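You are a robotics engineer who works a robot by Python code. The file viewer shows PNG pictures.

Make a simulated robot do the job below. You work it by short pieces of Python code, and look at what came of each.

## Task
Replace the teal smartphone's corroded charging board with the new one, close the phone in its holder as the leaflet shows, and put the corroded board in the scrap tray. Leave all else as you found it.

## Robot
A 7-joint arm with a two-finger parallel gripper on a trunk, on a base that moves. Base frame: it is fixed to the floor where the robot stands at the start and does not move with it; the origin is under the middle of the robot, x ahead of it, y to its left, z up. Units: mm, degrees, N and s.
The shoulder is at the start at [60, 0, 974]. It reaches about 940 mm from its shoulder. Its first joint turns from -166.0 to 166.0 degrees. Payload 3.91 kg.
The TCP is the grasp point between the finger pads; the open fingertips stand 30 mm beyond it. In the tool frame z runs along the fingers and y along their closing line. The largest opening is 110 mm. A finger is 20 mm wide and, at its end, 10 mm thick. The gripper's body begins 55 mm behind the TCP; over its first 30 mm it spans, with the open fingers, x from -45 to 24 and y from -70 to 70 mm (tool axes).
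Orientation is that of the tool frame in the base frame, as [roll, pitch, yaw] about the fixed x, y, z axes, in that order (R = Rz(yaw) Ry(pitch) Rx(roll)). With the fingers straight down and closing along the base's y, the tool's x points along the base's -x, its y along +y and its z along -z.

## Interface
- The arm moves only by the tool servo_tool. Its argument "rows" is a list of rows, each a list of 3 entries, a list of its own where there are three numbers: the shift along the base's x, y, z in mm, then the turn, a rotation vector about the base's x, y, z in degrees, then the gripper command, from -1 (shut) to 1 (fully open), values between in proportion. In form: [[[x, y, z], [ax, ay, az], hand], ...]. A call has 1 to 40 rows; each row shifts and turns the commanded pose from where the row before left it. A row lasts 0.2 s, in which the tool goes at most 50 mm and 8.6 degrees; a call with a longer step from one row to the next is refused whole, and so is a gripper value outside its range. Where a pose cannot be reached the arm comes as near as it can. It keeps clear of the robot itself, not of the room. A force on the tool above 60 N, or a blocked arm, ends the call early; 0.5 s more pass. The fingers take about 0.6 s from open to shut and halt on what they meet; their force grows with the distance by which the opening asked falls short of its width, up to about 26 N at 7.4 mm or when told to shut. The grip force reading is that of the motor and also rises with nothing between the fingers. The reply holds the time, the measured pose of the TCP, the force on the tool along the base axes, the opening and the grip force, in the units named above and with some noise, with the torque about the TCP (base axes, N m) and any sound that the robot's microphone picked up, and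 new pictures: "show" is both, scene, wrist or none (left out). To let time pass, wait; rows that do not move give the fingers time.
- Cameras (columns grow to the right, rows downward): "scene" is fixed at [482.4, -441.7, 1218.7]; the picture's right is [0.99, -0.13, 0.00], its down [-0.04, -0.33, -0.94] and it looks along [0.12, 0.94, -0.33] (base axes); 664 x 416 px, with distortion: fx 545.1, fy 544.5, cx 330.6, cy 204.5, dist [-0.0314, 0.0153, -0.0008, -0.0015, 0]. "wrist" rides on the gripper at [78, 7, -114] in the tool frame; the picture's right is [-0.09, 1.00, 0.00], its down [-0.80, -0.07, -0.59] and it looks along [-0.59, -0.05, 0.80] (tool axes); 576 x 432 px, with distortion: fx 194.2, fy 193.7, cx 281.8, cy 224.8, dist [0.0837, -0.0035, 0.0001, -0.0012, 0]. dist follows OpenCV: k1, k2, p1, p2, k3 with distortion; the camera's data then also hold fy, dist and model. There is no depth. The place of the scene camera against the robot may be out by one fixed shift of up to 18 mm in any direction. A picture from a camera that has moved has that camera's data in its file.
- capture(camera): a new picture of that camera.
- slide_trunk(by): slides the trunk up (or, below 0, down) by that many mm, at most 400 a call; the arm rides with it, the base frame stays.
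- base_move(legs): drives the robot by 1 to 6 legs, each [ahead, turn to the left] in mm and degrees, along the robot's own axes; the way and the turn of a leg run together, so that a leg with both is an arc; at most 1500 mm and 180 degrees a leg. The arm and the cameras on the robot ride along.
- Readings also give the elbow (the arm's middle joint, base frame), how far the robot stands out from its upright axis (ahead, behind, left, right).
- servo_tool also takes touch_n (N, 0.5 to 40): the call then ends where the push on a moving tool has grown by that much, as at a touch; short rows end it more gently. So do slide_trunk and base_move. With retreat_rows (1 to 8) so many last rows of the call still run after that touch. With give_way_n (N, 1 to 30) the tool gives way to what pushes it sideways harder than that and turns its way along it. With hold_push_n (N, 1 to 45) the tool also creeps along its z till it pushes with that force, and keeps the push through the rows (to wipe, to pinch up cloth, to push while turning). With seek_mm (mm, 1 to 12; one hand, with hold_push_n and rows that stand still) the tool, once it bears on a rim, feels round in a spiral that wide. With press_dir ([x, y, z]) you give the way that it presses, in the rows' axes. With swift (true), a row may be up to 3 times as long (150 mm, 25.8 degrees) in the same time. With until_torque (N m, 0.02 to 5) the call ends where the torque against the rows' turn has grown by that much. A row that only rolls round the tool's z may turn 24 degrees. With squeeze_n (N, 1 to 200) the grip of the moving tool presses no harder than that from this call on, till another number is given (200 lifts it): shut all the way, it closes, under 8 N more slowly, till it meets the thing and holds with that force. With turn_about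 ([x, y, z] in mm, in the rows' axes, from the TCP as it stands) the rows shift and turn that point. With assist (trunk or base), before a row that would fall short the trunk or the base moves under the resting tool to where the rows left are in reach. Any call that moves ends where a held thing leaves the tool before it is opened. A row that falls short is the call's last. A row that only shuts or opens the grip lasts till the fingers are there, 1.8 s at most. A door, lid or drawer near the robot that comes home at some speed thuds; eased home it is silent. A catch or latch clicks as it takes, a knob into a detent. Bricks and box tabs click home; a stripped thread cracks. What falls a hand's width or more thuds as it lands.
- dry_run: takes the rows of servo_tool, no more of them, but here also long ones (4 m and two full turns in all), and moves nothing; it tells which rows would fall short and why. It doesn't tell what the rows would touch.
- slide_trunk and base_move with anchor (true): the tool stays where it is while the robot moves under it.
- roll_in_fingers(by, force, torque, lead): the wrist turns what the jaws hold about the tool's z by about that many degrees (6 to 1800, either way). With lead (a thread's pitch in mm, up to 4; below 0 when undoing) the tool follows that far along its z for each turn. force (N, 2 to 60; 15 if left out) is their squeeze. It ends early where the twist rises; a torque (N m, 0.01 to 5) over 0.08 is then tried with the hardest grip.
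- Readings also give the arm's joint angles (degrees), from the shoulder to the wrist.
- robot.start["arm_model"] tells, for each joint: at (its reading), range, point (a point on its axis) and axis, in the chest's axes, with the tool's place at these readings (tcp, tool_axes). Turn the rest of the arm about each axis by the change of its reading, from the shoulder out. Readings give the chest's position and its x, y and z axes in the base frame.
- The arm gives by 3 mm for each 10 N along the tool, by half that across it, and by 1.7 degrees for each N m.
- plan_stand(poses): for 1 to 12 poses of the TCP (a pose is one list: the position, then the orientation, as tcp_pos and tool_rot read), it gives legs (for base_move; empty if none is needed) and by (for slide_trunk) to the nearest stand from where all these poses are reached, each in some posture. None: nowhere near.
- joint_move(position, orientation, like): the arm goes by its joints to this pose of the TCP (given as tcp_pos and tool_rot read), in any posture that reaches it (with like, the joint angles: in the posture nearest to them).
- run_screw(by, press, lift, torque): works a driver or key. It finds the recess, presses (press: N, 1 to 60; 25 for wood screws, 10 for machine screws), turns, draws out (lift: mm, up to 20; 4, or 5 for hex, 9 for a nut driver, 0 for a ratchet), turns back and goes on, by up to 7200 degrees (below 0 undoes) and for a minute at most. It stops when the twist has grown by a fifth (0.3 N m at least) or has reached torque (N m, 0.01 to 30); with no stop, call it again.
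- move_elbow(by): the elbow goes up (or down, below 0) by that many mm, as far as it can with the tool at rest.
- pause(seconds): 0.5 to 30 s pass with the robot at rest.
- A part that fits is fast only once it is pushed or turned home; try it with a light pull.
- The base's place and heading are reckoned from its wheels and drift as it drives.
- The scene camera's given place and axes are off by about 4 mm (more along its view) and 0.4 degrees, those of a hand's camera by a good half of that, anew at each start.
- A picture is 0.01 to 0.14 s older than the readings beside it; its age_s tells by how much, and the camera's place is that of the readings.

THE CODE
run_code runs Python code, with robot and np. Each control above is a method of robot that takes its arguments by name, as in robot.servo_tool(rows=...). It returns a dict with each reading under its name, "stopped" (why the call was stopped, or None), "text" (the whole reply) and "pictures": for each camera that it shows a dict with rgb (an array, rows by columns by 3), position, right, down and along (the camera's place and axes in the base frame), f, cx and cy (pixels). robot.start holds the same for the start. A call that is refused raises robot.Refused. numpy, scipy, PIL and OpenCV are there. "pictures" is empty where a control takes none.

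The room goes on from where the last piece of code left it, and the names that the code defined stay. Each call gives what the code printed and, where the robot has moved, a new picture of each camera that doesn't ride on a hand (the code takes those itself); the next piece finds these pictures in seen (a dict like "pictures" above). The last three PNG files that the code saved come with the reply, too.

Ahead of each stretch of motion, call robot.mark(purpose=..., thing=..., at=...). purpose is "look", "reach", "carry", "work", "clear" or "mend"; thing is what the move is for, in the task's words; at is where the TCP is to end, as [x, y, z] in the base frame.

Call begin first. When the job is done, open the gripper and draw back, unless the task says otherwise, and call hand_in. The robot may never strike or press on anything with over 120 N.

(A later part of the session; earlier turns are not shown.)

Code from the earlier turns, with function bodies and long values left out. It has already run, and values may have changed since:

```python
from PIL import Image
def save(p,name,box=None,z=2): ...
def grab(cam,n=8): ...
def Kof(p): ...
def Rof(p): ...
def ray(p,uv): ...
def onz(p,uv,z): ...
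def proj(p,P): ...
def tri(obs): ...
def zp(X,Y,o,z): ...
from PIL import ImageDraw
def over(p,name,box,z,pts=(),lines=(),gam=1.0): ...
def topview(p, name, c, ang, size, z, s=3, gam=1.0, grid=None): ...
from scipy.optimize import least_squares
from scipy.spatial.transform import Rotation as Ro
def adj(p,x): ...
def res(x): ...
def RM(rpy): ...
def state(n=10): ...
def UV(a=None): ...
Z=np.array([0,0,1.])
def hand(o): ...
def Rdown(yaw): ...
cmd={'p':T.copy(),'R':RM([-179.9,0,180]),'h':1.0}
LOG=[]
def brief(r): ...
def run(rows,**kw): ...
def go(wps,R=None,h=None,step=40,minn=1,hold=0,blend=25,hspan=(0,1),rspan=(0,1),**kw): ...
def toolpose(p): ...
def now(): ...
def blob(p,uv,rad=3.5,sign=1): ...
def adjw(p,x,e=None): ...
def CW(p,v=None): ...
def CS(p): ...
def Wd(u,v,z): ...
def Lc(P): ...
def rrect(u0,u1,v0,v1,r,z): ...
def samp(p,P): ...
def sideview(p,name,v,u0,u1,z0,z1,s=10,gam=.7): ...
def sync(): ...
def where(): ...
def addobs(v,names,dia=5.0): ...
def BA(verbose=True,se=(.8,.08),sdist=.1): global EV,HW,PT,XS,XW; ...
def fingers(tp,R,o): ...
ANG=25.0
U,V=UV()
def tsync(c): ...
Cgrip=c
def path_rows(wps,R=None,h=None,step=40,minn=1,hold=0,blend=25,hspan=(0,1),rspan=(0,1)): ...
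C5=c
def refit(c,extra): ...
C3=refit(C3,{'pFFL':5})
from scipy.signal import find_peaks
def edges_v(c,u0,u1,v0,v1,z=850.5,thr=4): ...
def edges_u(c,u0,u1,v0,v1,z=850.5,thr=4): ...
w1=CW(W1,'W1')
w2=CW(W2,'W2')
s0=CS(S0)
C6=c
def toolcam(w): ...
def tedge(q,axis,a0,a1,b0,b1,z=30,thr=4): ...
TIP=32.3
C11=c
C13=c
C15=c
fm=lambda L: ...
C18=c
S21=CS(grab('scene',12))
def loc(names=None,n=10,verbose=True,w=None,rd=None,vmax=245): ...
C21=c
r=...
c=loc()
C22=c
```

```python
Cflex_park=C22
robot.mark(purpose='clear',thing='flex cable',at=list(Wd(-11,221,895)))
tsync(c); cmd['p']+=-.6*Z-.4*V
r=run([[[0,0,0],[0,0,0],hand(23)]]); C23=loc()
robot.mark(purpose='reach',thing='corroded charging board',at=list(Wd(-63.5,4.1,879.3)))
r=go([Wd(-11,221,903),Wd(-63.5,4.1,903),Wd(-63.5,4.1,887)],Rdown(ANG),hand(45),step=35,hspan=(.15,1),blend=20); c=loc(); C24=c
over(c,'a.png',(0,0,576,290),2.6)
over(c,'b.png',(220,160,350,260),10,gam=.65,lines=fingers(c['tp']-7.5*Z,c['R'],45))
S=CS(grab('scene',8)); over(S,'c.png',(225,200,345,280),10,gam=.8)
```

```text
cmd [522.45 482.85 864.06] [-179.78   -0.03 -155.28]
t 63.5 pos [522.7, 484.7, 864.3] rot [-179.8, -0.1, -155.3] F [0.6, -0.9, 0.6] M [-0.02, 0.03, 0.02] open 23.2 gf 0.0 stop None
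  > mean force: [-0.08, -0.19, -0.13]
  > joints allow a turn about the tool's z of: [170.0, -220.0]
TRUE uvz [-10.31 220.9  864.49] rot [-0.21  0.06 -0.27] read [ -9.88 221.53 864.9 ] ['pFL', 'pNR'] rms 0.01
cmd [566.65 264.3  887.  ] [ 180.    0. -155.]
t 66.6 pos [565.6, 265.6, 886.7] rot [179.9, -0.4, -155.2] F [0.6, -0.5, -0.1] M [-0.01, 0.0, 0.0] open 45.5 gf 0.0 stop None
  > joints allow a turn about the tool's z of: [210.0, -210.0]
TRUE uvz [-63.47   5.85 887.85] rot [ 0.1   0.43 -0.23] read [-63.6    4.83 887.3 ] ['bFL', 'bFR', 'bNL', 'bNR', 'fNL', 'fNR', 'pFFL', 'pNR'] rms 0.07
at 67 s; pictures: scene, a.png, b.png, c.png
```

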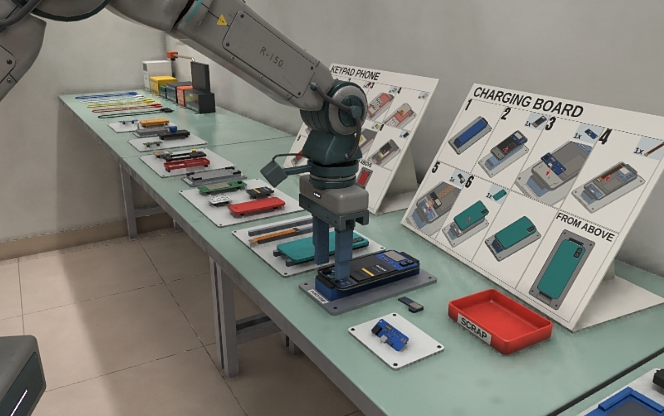

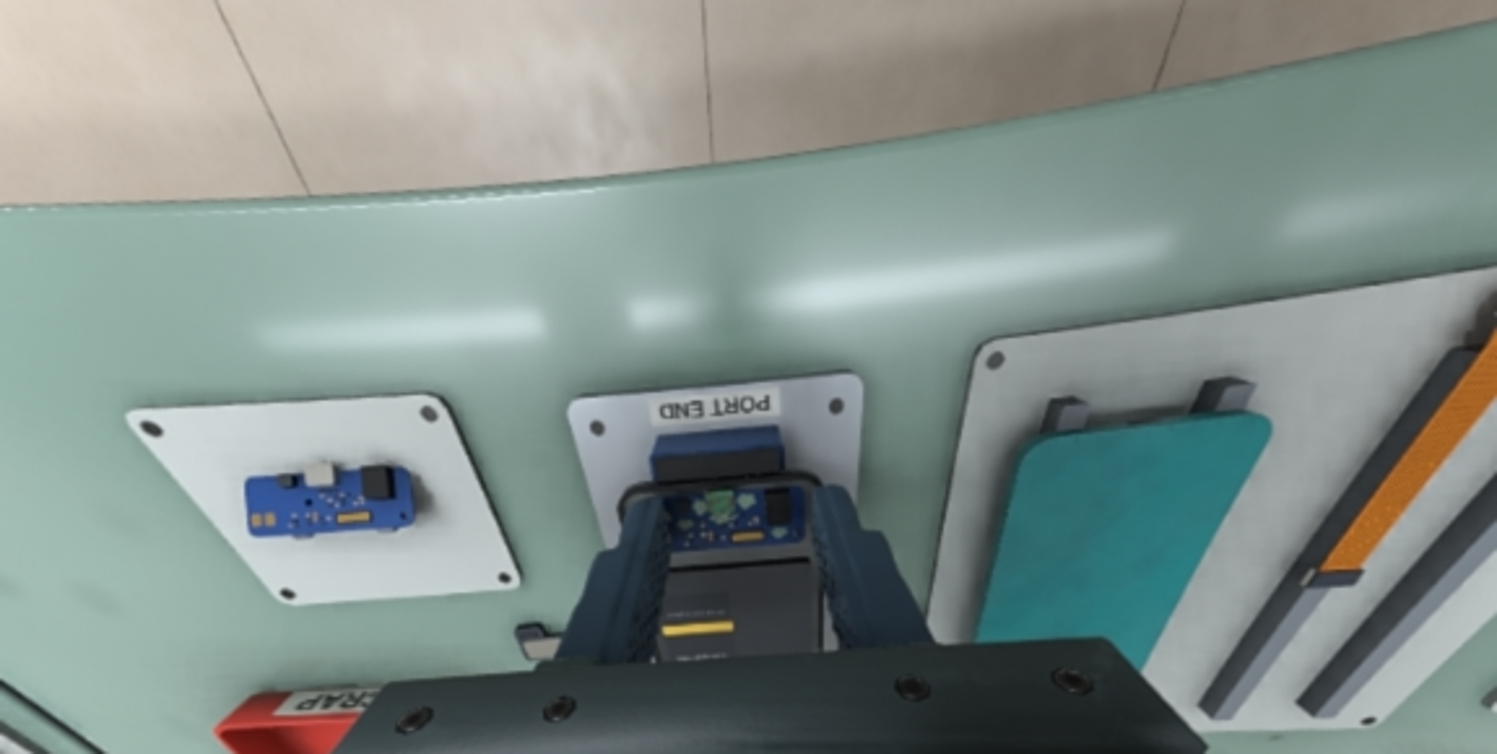

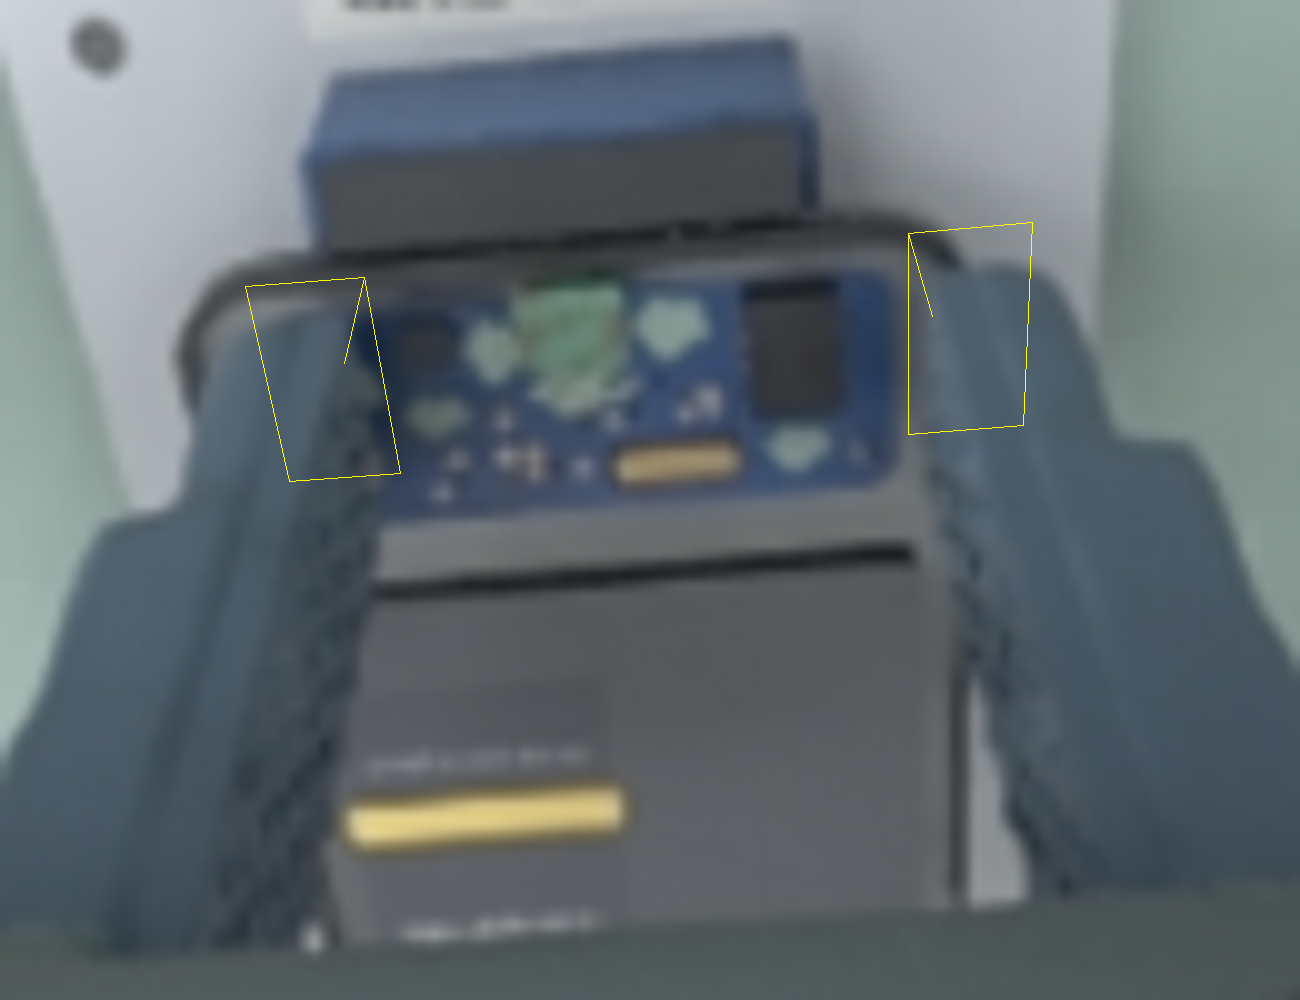

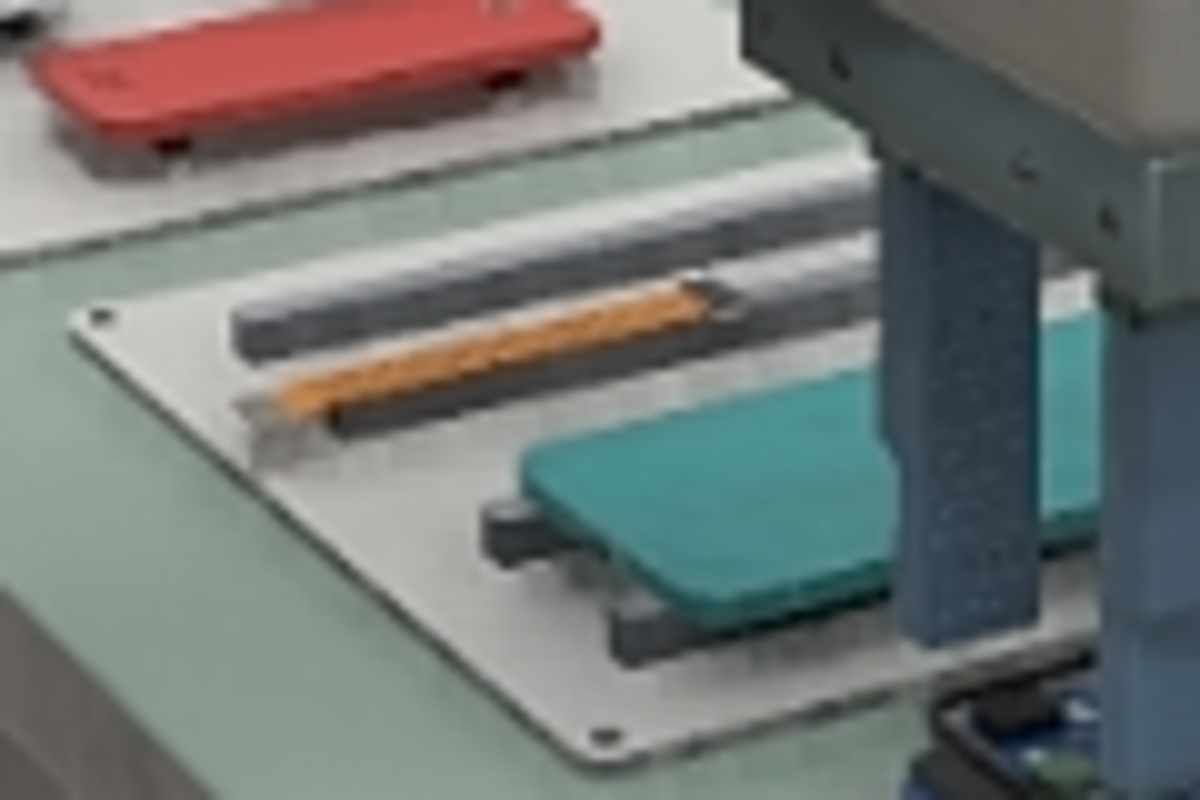

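```python
def hsync(c,k=.6):
    cmd['p']=cmd['p']+k*(c['tp']-cmd['p']); cmd['R']=Ro.from_rotvec(k*(Ro.from_matrix(c['R'])*cmd['R'].inv()).as_rotvec())*cmd['R']
hsync(c)
r=go([Wd(-63.5,4.1,884),Wd(-63.5,4.1,876)],Rdown(ANG),step=1.2,blend=1,touch_n=3.0); c=loc(); C25=c
```

```text
cmd [566.65 264.3  876.  ] [ 180.    0. -155.]
t 69.2 pos [566.8, 266.6, 878.5] rot [-179.9, -0.1, -154.7] F [-0.1, 0.7, 0.2] M [-0.03, 0.0, 0.0] open 45.1 gf 0.1 stop stopped in row 10: the force on the tool changed by as much as was asked; the commanded pose now lies on the row's line, as far along as the tool got
  > joints allow a turn about the tool's z of: [210.0, -210.0]
  > stopped in row 10: the force on the tool changed by as much as was asked; the commanded pose now lies on the row's line, as far along as the tool got
TRUE uvz [-63.04   5.03 879.49] rot [-0.16 -0.    0.24] read [-62.09   5.22 879.1 ] ['bFL', 'bFR', 'bNL', 'bNR', 'fNL', 'fNR', 'pFFL', 'pNR'] rms 0.08
at 69 s; pictures: scene
```

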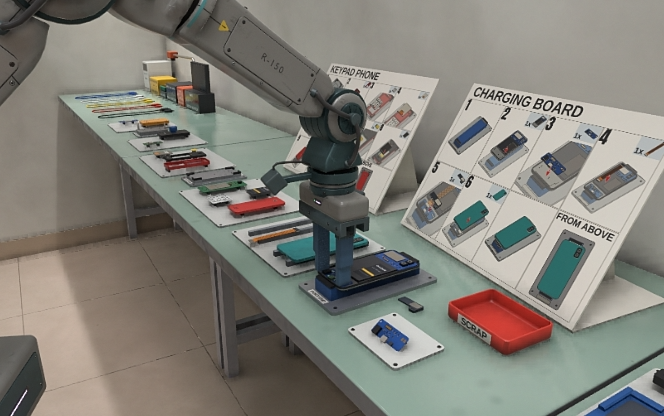

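```python
tsync(c)
r=run([[list(-.8*V+.2*Z),[0,0,-.2],hand(30)]]+[[[0,0,0],[0,0,0],hand(30)]]*4,squeeze_n=22); c=loc(); Cboard=C26=c
if 36.5<r['opening']<39.5:
    robot.mark(purpose='work',thing='corroded charging board',at=list(Wd(-63,4.1,892)))
    tsync(c)
    r=go([c['tp']+[0,0,11.5]],step=1.6); c=loc(); C27=c
over(C26,'a.png',(220,160,350,260),9,gam=.65)
over(c,'b.png',(220,160,350,260),9,gam=.65)
S=CS(grab('scene',8)); over(S,'c.png',(300,235,410,305),12,gam=.6)
```

```text
cmd [567.01 264.6  879.69] [-179.84    0.   -154.96]
t 70.2 pos [565.3, 265.8, 879.0] rot [-179.8, 0.0, -155.0] F [0.5, -0.7, -0.1] M [0.04, -0.01, -0.01] open 37.1 gf 20.0 stop None
  > mean force: [0.78, 0.19, 0.43]
  > joints allow a turn about the tool's z of: [210.0, -210.0]
TRUE uvz [-63.88   4.56 879.5 ] rot [-0.17 -0.07  0.02] read [-63.79   5.13 879.6 ] ['bFL', 'bFR', 'bNL', 'bNR', 'fNL', 'fNR', 'pFFL', 'pNR'] rms 0.06
cmd [566.11 264.55 891.  ] [-179.83    0.07 -154.98]
t 72.1 pos [566.4, 265.5, 887.7] rot [-179.8, 0.0, -155.0] F [-0.4, 0.1, -0.6] M [-0.03, -0.01, -0.02] open 37.1 gf 20.3 stop None
  > joints allow a turn about the tool's z of: [210.0, -210.0]
TRUE uvz [-62.94   3.65 889.58] rot [-0.15 -0.03  0.05] read [-62.92   4.4  888.3 ] ['bFL', 'bFR', 'bNL', 'bNR', 'fNL', 'fNR', 'pFFL', 'pNR'] rms 0.06
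at 72 s; pictures: scene, a.png, b.png, c.png
```

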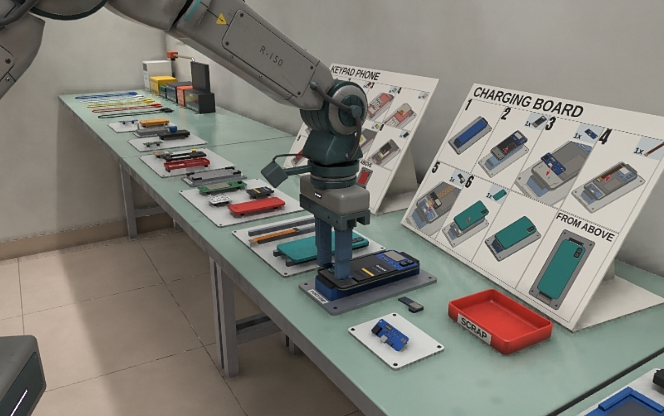

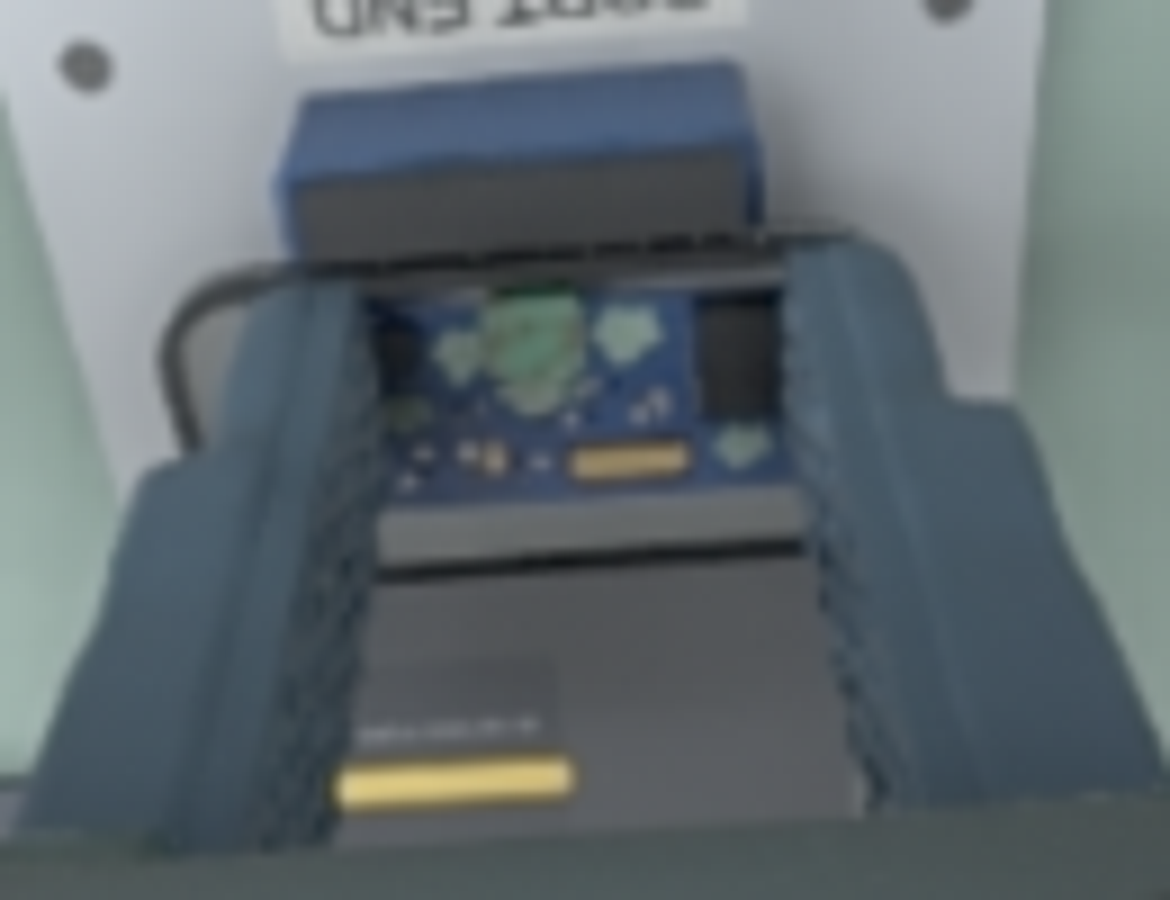

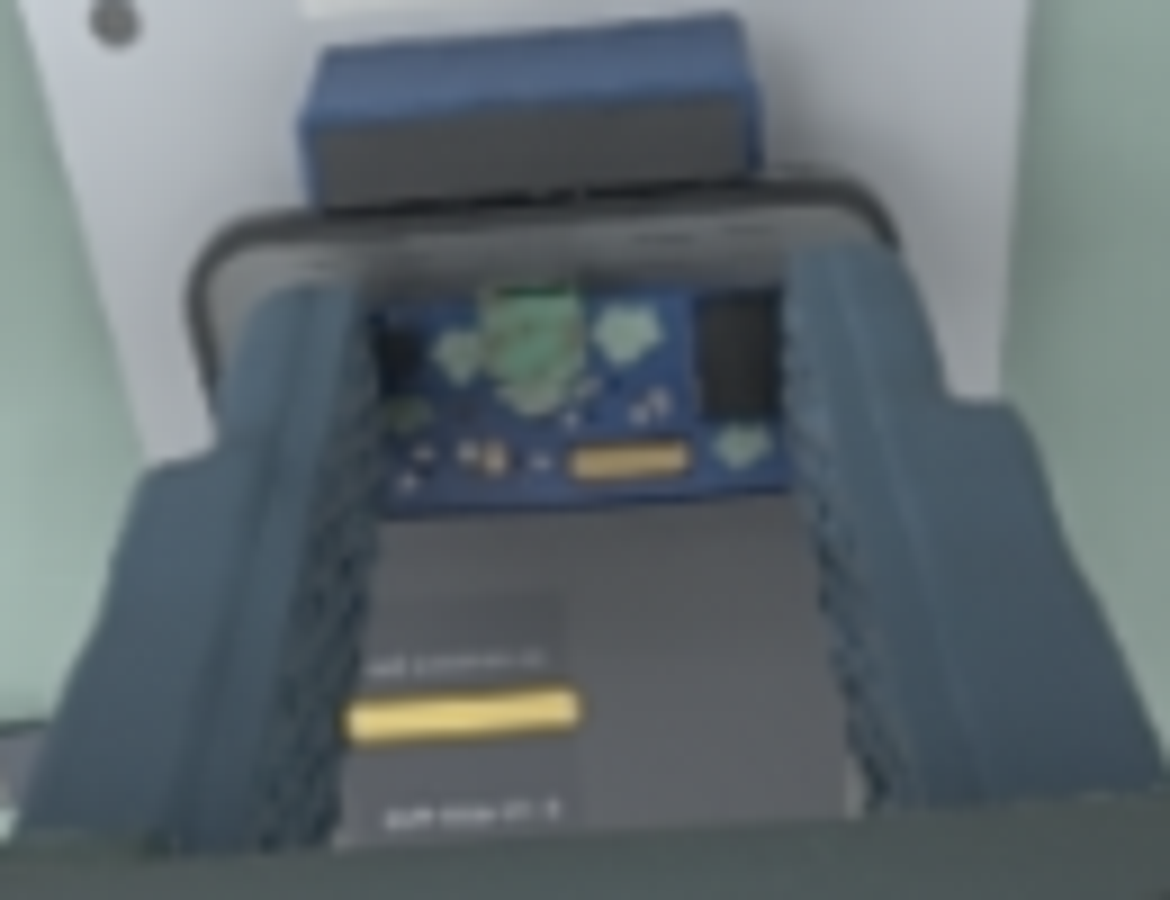

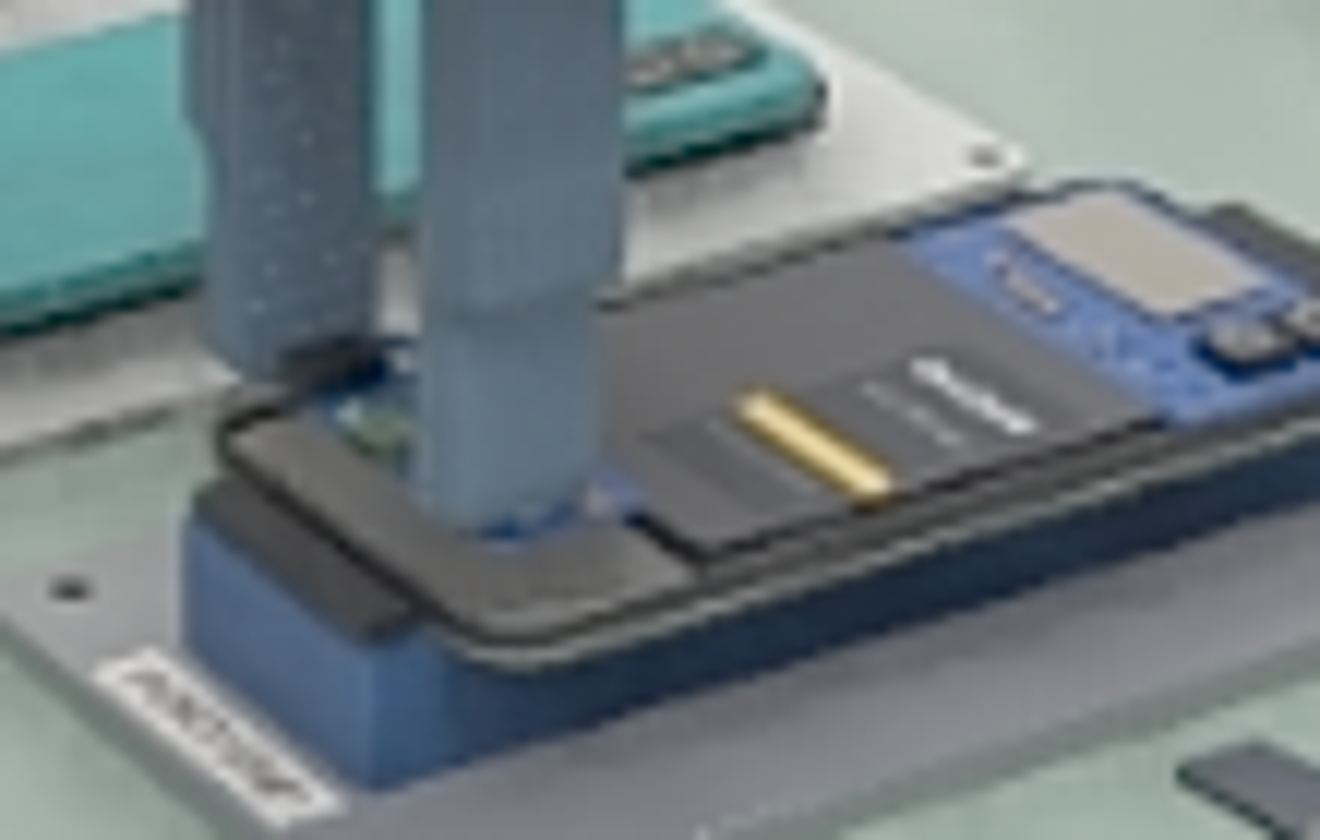

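```python
topview(C11,'a.png',Wd(70,-180,0),ANG,(180,160),840,5,grid=20)
topview(s0,'b.png',Wd(70,-180,0),ANG,(180,160),840,5,grid=20)
topview(w1,'c.png',Wd(70,-180,0),ANG,(180,160),840,5,grid=20)
def Rt(pitch,yaw=0,roll=0): return Ro.from_rotvec(yaw*Z,degrees=True)*Ro.from_rotvec(roll*U,degrees=True)*Ro.from_rotvec(-pitch*V,degrees=True)*Rdown(ANG)
def tcp_for(tip,R): return np.array(tip)-R.as_matrix()[:,2]*TIP
print(Rt(10).as_matrix()[:,2]@U)
tsync(c)
for p in(0,4,8,12):
    R=Rt(p); rows=path_rows([Wd(-62,0,903),tcp_for(Wd(60,-180,868),R),tcp_for(Wd(60,-180,826),R)],R,step=35,rspan=(.1,.8)); print(p,robot.dry_run(rows=rows)['text'])
```

```text
0.1736481776669303
0 every row is in reach
4 every row is in reach
8 every row is in reach
12 every row is in reach
at 72 s; pictures: scene, a.png, b.png, c.png
```

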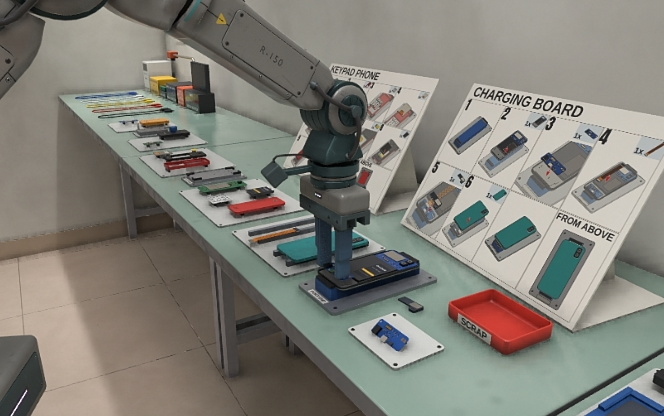

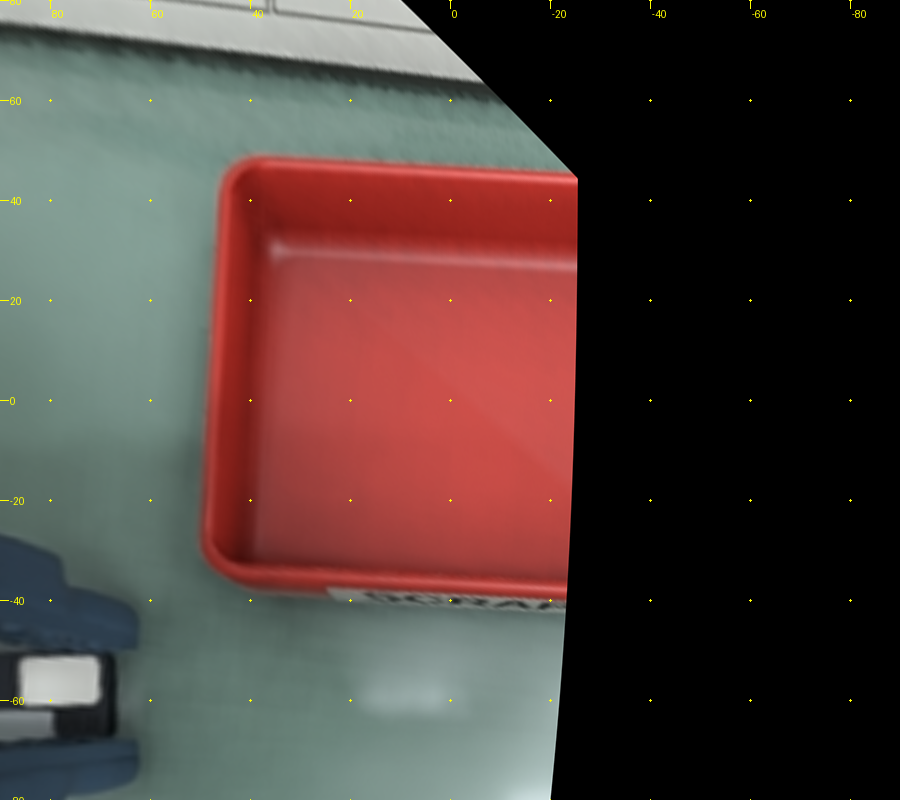

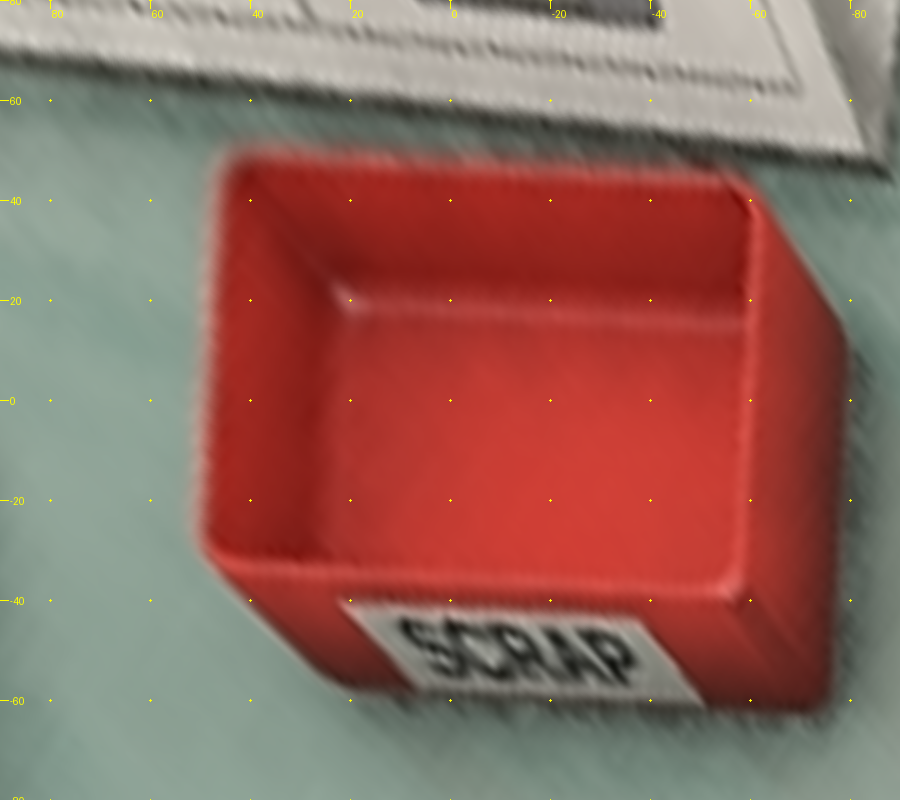

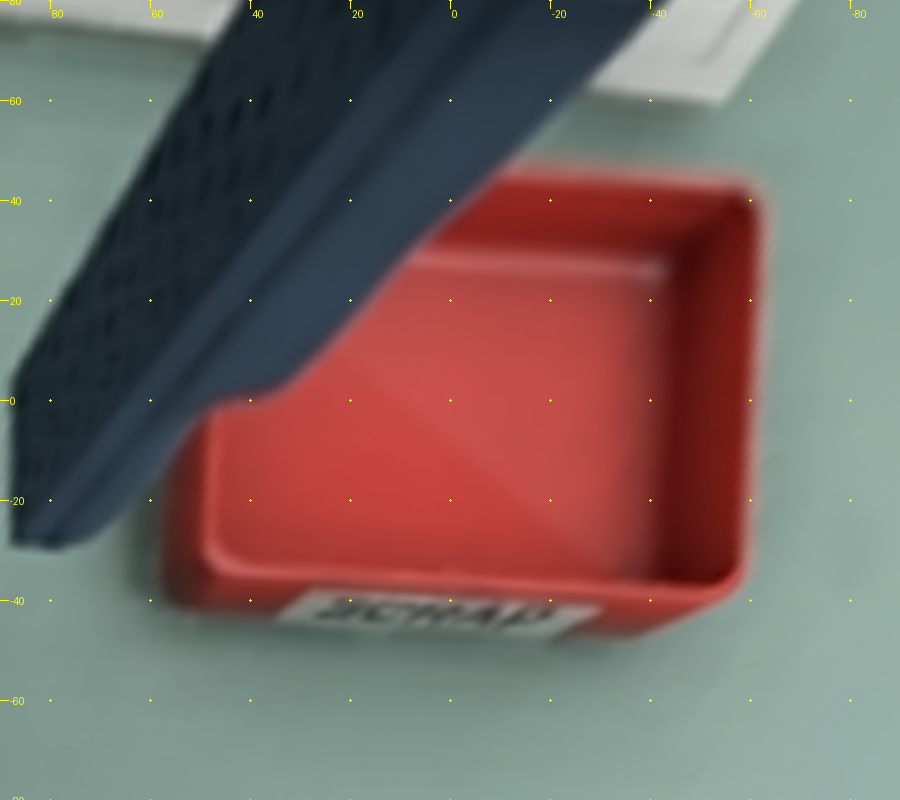

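```python
R=Rt(5); Pd=tcp_for(Wd(62,-185,824),R)
robot.mark(purpose='carry',thing='corroded charging board',at=list(Pd))
tsync(c)
r=go([Wd(-61,0,904),tcp_for(Wd(62,-185,872),R),tcp_for(Wd(62,-185,831),R)],R,step=35,rspan=(.1,.8),blend=20)
r=go([tcp_for(Wd(62,-185,821),R)],step=1.4,touch_n=3); c=loc(); C28=c
over(c,'a.png',(0,0,576,290),2.6)
S28=CS(grab('scene',12)); over(S28,'c.png',(300,235,410,305),12,gam=.6)
topview(c,'b.png',Wd(-55,0,0),ANG,(84,54),846,15,grid=5,gam=.8)
```

```text
cmd [757.76 144.76 863.18] [ 180.    5. -155.]
t 75.1 pos [756.2, 147.9, 864.2] rot [179.8, 5.0, -155.4] F [-0.2, 0.3, 0.0] M [0.0, 0.03, 0.02] open 37.1 gf 19.7 stop None
  > joints allow a turn about the tool's z of: [200.0, -170.0]
cmd [757.76 144.76 853.18] [ 180.    5. -155.]
t 77.4 pos [756.6, 145.9, 856.0] rot [179.9, 5.0, -155.4] F [0.2, 0.5, -0.5] M [-0.02, -0.03, 0.02] open 37.1 gf 20.1 stop stopped in row 8: the force on the tool changed by as much as was asked; the commanded pose now lies on the row's line, as far along as the tool got
  > joints allow a turn about the tool's z of: [200.0, -170.0]
  > stopped in row 8: the force on the tool changed by as much as was asked; the commanded pose now lies on the row's line, as far along as the tool got
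TRUE uvz [  59.2  -184.33  856.49] rot [ 0.13 -5.07 -0.32] read [  58.92 -184.38  856.6 ] ['bFL', 'bFR', 'fFR'] rms 0.11
at 77 s; pictures: scene, a.png, c.png, b.png
```

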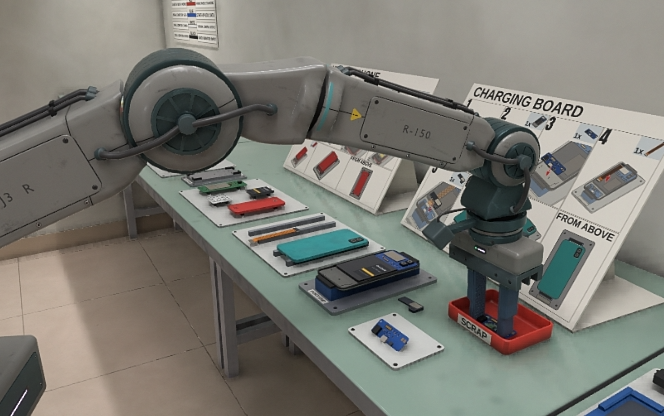

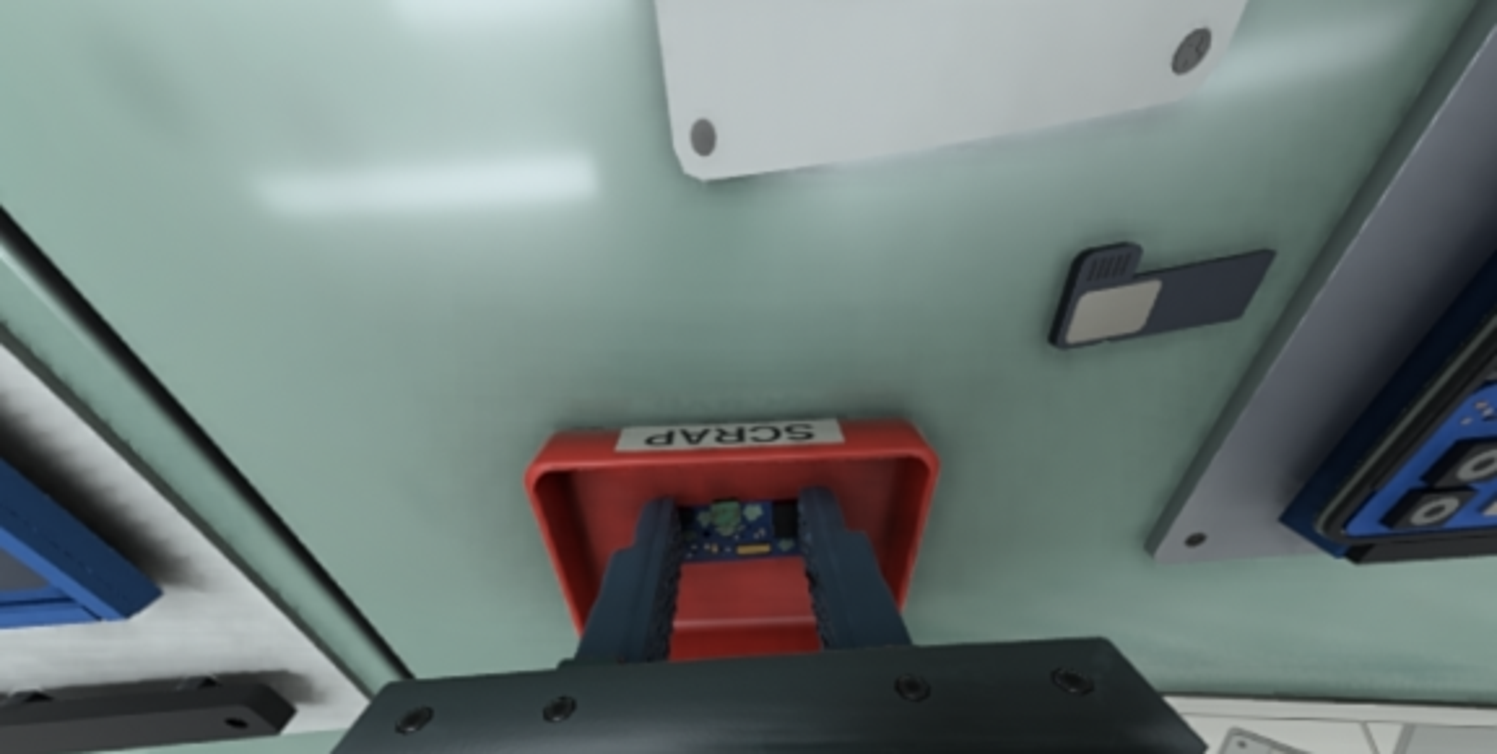

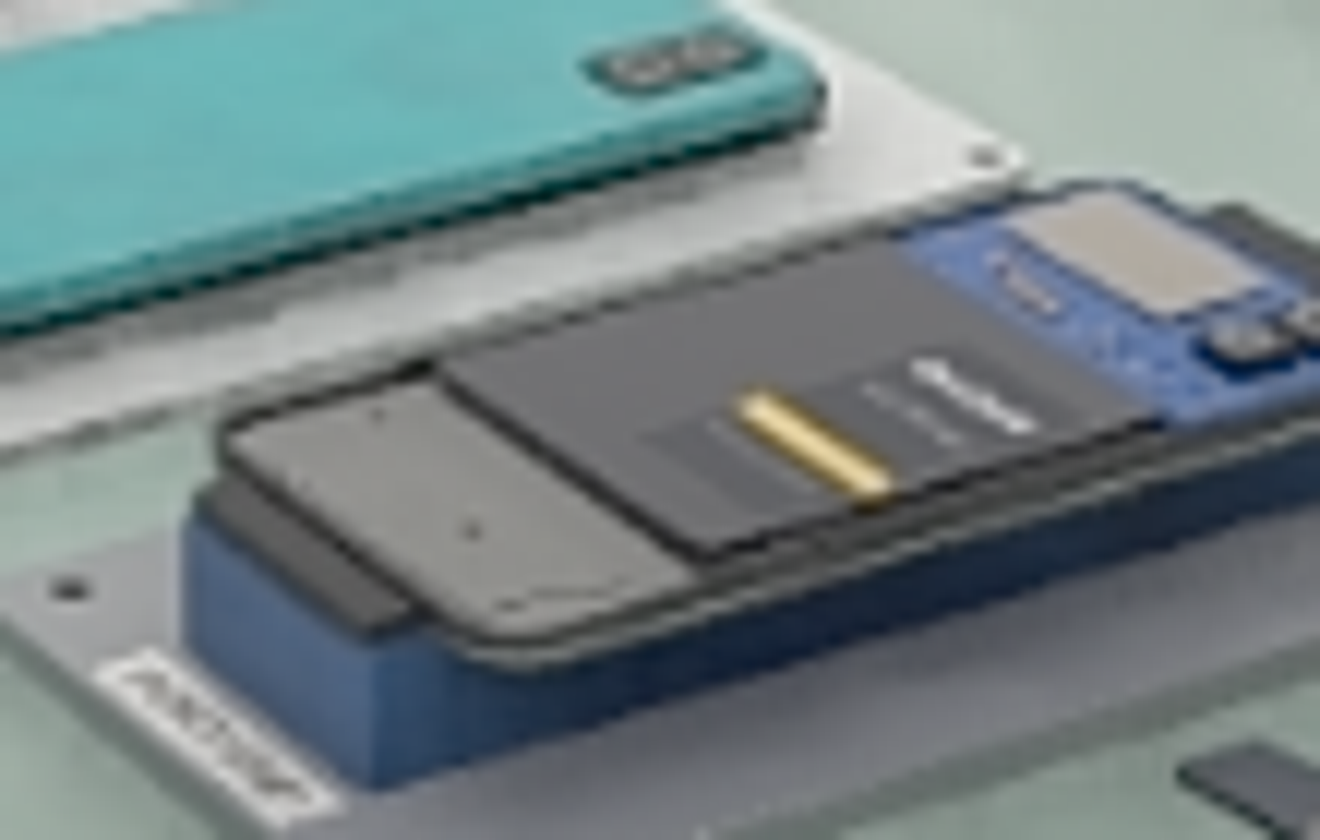

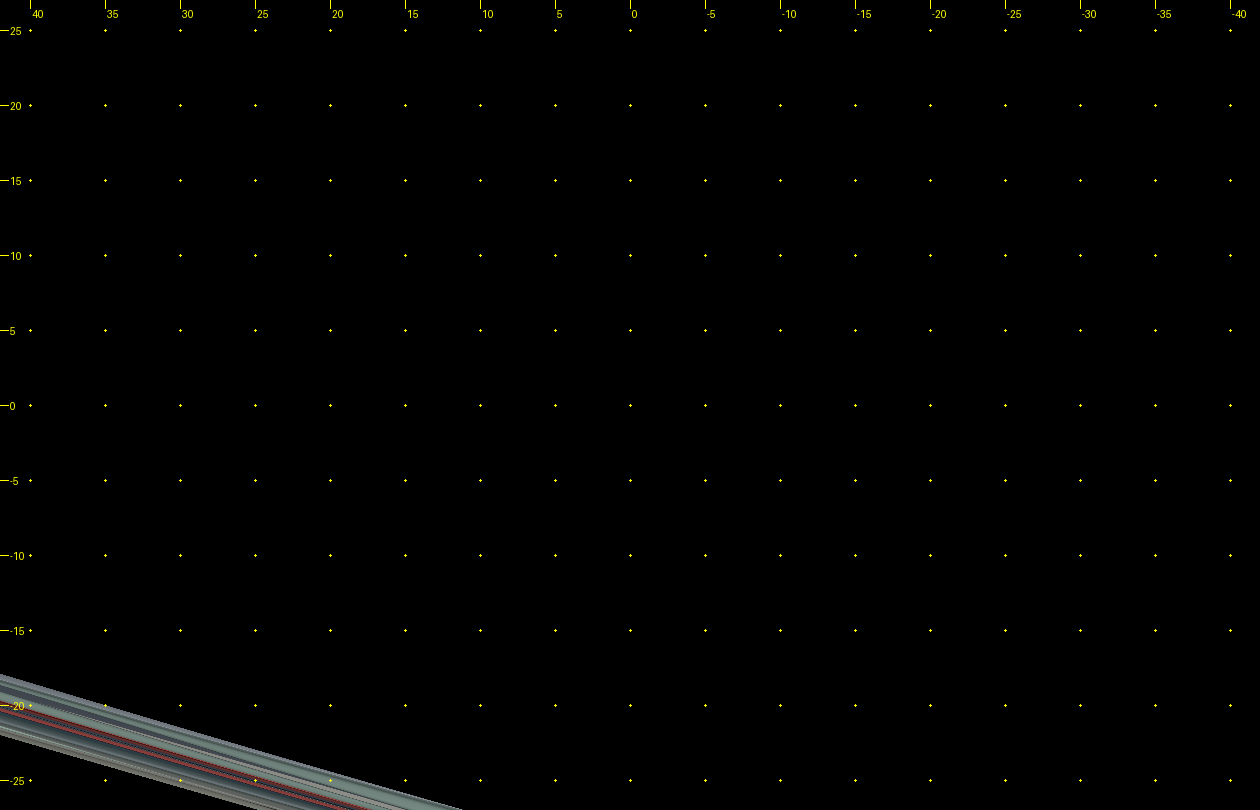

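```python
fm=lambda L:' '.join('%.2f(%d)'%x for x in L)
ZB=846.9
for nm,uv in [('pad1',(-53,-20.5)),('pad2',(-53,-25)),('spot',(-52,19))]:
    ob=[(q,blob(q,proj(q,Wd(*uv,ZB))[0],rad,-1)) for q,rad in[(C18,5.5),(C13,4),(C15,4.2)]+([(C3,7)] if nm=='spot' else [])]
    X,e=tri(ob);print(nm,Lc(X),e,[Lc(onz(q,b,ZB))[:2] for q,b in ob])
for q in(C18,C15,C24): print('u',fm(edges_u(q,-70,-45,-19,-16,ZB,10)),'| v',fm(edges_v(q,-64,-58,-30,-26,ZB,10)),fm(edges_v(q,-64,-58,26,30,ZB,10)))
def bpose(x): # x: u,v,z of board point (-58,0,ZB), pitch, roll, yaw
    Rm=(Rt(x[3],x[5],x[4])*Rdown(ANG).inv()).as_matrix()
    return lambda ub,vb,zb=ZB: Wd(*x[:3])+((np.array(ub,float)+58)[...,None]*U+np.array(vb,float)[...,None]*V+(np.array(zb,float)-ZB)[...,None]*Z)@Rm.T
xb=np.array([-68.6,-138.7,830.6,35,0,0])
def brect(q,x,s=10,zb=ZB,gam=.7):
    vb,ub=np.meshgrid(np.arange(34,-34,-1/s),np.arange(-42,-75,-1/s)); im=(255*(np.clip(samp(q,bpose(x)(ub,vb,zb+0*ub)),0,255)/255)**gam).astype(np.uint8)
    I=Image.fromarray(im);d=ImageDraw.Draw(I);f=lambda u,v:((34-v)*s,(-42-u)*s)
    d.rectangle([f(-47,28),f(-68.5,-28)],outline=(255,255,0))
    for u,v in[(-51,25),(-58,-7),(-53,-20.5),(-53,-25)]: x_,y_=f(u,v); d.ellipse([x_-2,y_-2,x_+2,y_+2],outline=(255,0,0))
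    return np.array(I)
ims=[brect(q,xb) for q in(C24,C5,Cgrip,C18,C11,C6,s0,w1)]
Image.fromarray(np.vstack([np.hstack(ims[i:i+2]) for i in(0,2,4,6)])).save('a.png')
```

```text
pad1 [-53.06 -20.41 847.39] [array([-0.1,  0. ]), array([ 0.1, -0. ]), array([0., 0.])] [array([-53.08, -20.47]), array([-52.95, -20.55]), array([-52.96, -20.53])]
pad2 [-53.03 -24.97 847.16] [array([-0.1,  0. ]), array([ 0.1, -0. ]), array([0., 0.])] [array([-53.04, -24.99]), array([-52.95, -25.09]), array([-53.  , -25.04])]
spot [-51.83  19.15 846.91] [array([-0.4, -0.1]), array([ 0.2, -0.2]), array([ 0.1, -0.2]), array([0.4, 0.6])] [array([-51.77,  19.37]), array([-51.69,  19.  ]), array([-51.69,  19.09]), array([-52.16,  19.19])]
u -68.50(-126) -63.50(27) -62.20(10) -60.60(12) -59.80(-52) -55.10(18) -50.90(-17) -46.90(89) | v -28.00(-87) 28.20(67)
u -68.50(-99) -63.20(26) -60.70(14) -59.60(-50) -54.90(11) -51.00(-15) -46.80(42) | v -27.90(-57) 28.00(52)
u -68.60(-11) -46.90(24) | v  27.90(11)
at 77 s; pictures: a.png
```

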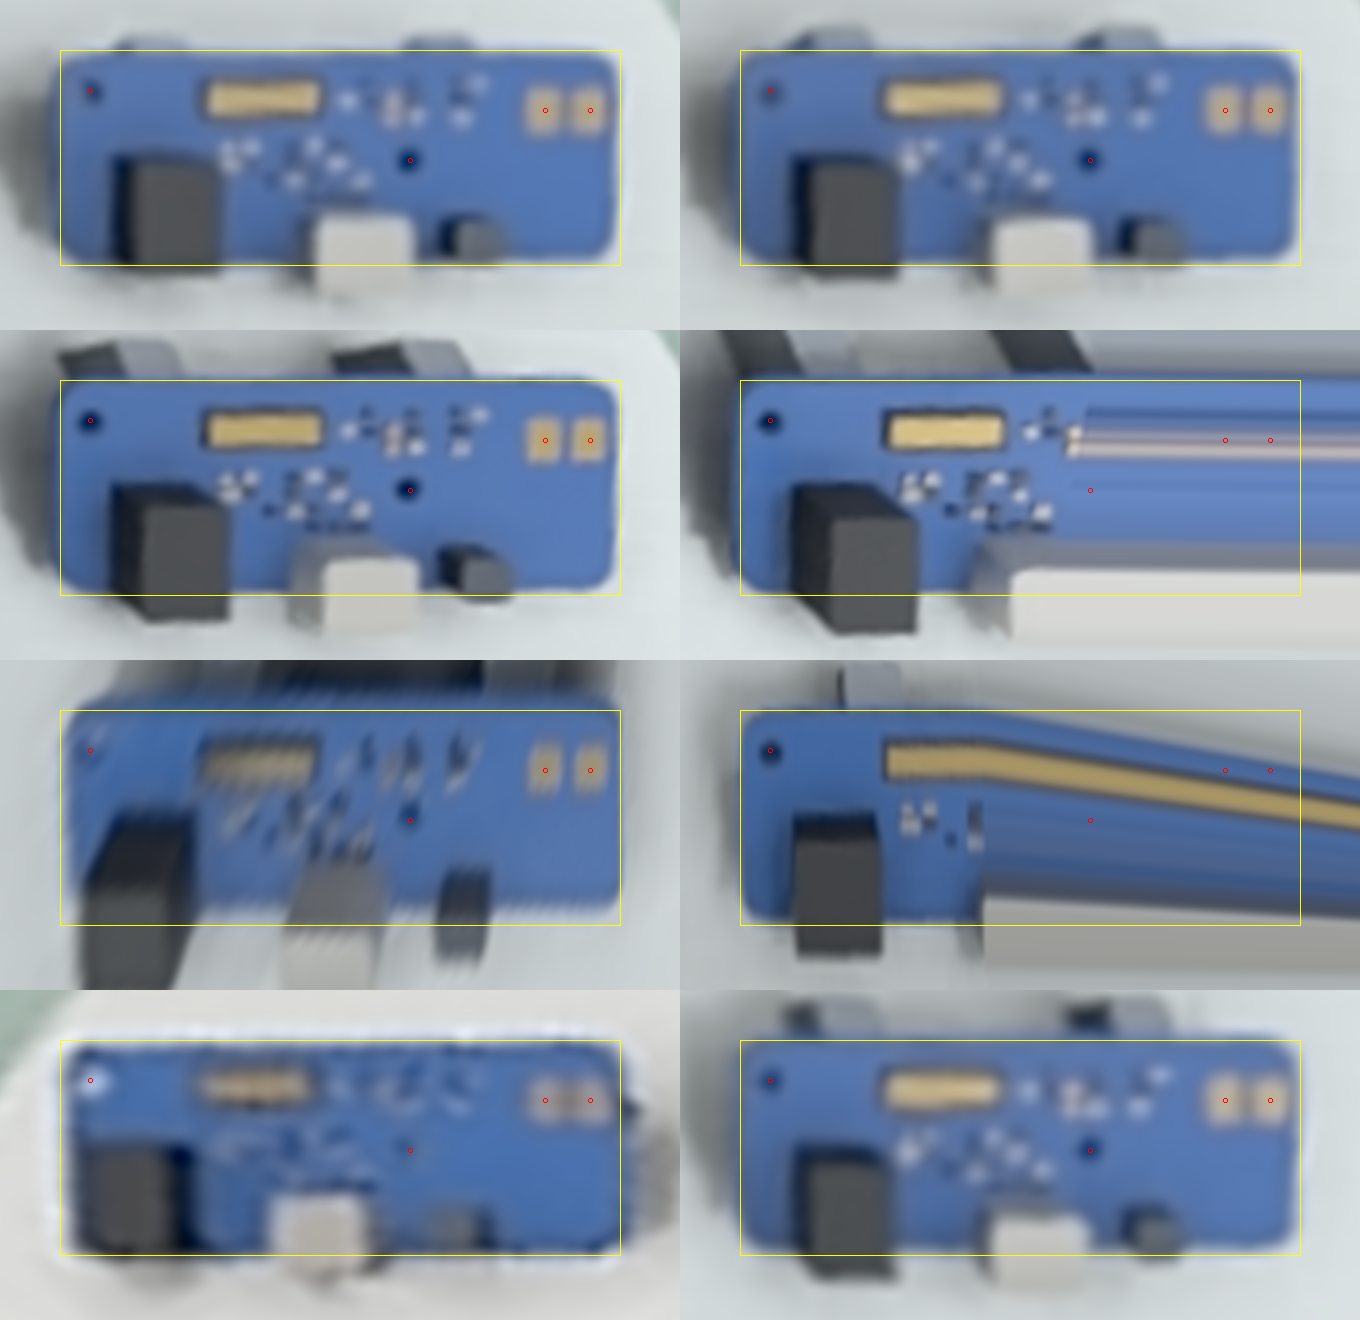

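```python
def bedge(q,x,kind,a0,b0,b1,rng=2.2):
    a=np.arange(a0-rng,a0+rng,.05);b=np.arange(b0,b1,.25);A,B=np.meshgrid(a,b);f=bpose(x)
    s=samp(q,f(A,B,ZB+0*A) if kind=='u' else f(B,A,ZB+0*A)).mean(0); m=np.linalg.norm(np.gradient(s,axis=0),axis=1); i=np.argmax(m); bm=(b0+b1)/2
    return proj(q,f(a[i],bm) if kind=='u' else f(bm,a[i]))[0]
def bcoord(q,x,uv,zb=ZB):
    f=bpose(x);p0=f(0,0,zb);A=np.c_[f(1,0,zb)-p0,f(0,1,zb)-p0,-ray(q,uv)];return np.linalg.solve(A,q['position']-p0)[:2]
for it in range(2):
    pts=[];eds=[]
    for q in(C24,C26,C5,Cgrip,C13,C11,w2):
        sc_=194/np.linalg.norm(q['position']-Wd(*xb[:3]))*1.4
        for (u,v),rad,sg in[((-51,25),1.6,1),((-58,-7),1.6,1),((-53,-20.5),2.4,-1),((-53,-25),2.4,-1)]:
            if q is C11 and sg==1: continue
            if sg==-1:
                qq=dict(q);qq['rgb']=np.repeat((q['rgb'][...,0]-q['rgb'][...,2])[...,None],3,2)
                uv=proj(q,bpose(xb)(u,v))[0]; b=blob(q,uv,rad*sc_+.6,-1)
            else: uv=proj(q,bpose(xb)(u,v))[0]; b=blob(q,uv,rad*sc_+.8,1)
            if np.linalg.norm(b-uv)<.9: pts.append((q,u,v,b))
        eds+=[(q,'u',-68.5,bedge(q,xb,'u',-68.2,-25,-19)),(q,'u',-68.5,bedge(q,xb,'u',-68.2,9.5 if q is C11 else 7,12.5 if q is C11 else 10)),(q,'v',-28,bedge(q,xb,'v',-28,-65,-58))]
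        if q in(C24,C26,C5) if False else any(q is t for t in(C24,C26,C5)): eds+=[(q,'u',-47,bedge(q,xb,'u',-47,-3,12)),(q,'u',-47,bedge(q,xb,'u',-47,-24,-17))]
    def f(x):
        r=[(proj(q,bpose(x)(u,v))[0]-b) for q,u,v,b in pts]
        for q,k,a,uv in eds:
            cb=bcoord(q,x,uv); P=bpose(x)(a,cb[1]) if k=='u' else bpose(x)(cb[0],a); d=(cb[0] if k=='u' else cb[1])-a
            r.append([np.sign(d)*np.linalg.norm(proj(q,P)[0]-uv)*(-1 if a==-47 else 1)-x[6]])
        return np.concatenate(r)
    sol=least_squares(f,np.r_[xb[:6],0],loss='soft_l1',f_scale=.2); xb=sol.x[:6]; print(sol.x.round(2),sol.fun.std().round(2),len(pts))
B=bpose(xb)
print('near bottom edge',Lc(B(-68.5,0,846.1)),'usb front bottom',Lc(B(-70.6,0,846.9)),'far top',Lc(B(-47,0)))
for q in(Cgrip,C13,C24):
    for nm,a0,b0,b1 in[('mic',-12.5,-67.5,-66),('jack',19,-67,-63)]:
        a=np.arange(a0-9,a0+6,.05);b=np.arange(b0,b1,.25);A_,B_=np.meshgrid(a,b); s=samp(q,B(B_,A_,ZB+0*A_)).mean(0); g=np.gradient(s,.05,axis=0);m=np.linalg.norm(g,axis=1)/1.7
        k=bcoord(q,xb,proj(q,B(-66,a0,ZB+1))[0])[1]-a0
        print(nm,'shift/mm %.2f'%k,fm([(a[i],int(np.sign(g[i].sum())*m[i])) for i in find_peaks(m,height=8,prominence=4)[0]]))
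```

```text
[ -68.53 -138.77  830.29   36.95   -0.15    0.27    0.  ] 0.1 26
[ -68.52 -138.77  830.27   36.96   -0.17    0.25   -0.01] 0.1 26
near bottom edge [ -76.43 -138.83  823.32] usb front bottom [ -78.59 -138.84  822.7 ] far top [ -59.73 -138.72  836.89]
mic shift/mm -1.17 -18.00(-20) -12.85(-57) -10.30(41) -8.35(104)
jack shift/mm -0.94 10.50(-35) 19.40(-36) 22.80(41)
mic shift/mm -1.13 -17.90(-18) -12.60(-53) -10.20(43) -8.10(104) -7.00(-14)
jack shift/mm -0.92 10.55(-29) 19.30(-29) 22.90(43)
mic shift/mm -0.91 -17.20(-11) -12.20(-49) -10.35(29) -7.80(79)
jack shift/mm -0.73 11.40(-25) 20.25(-25) 22.85(43)
at 77 s; pictures: none, as the robot has not moved
```

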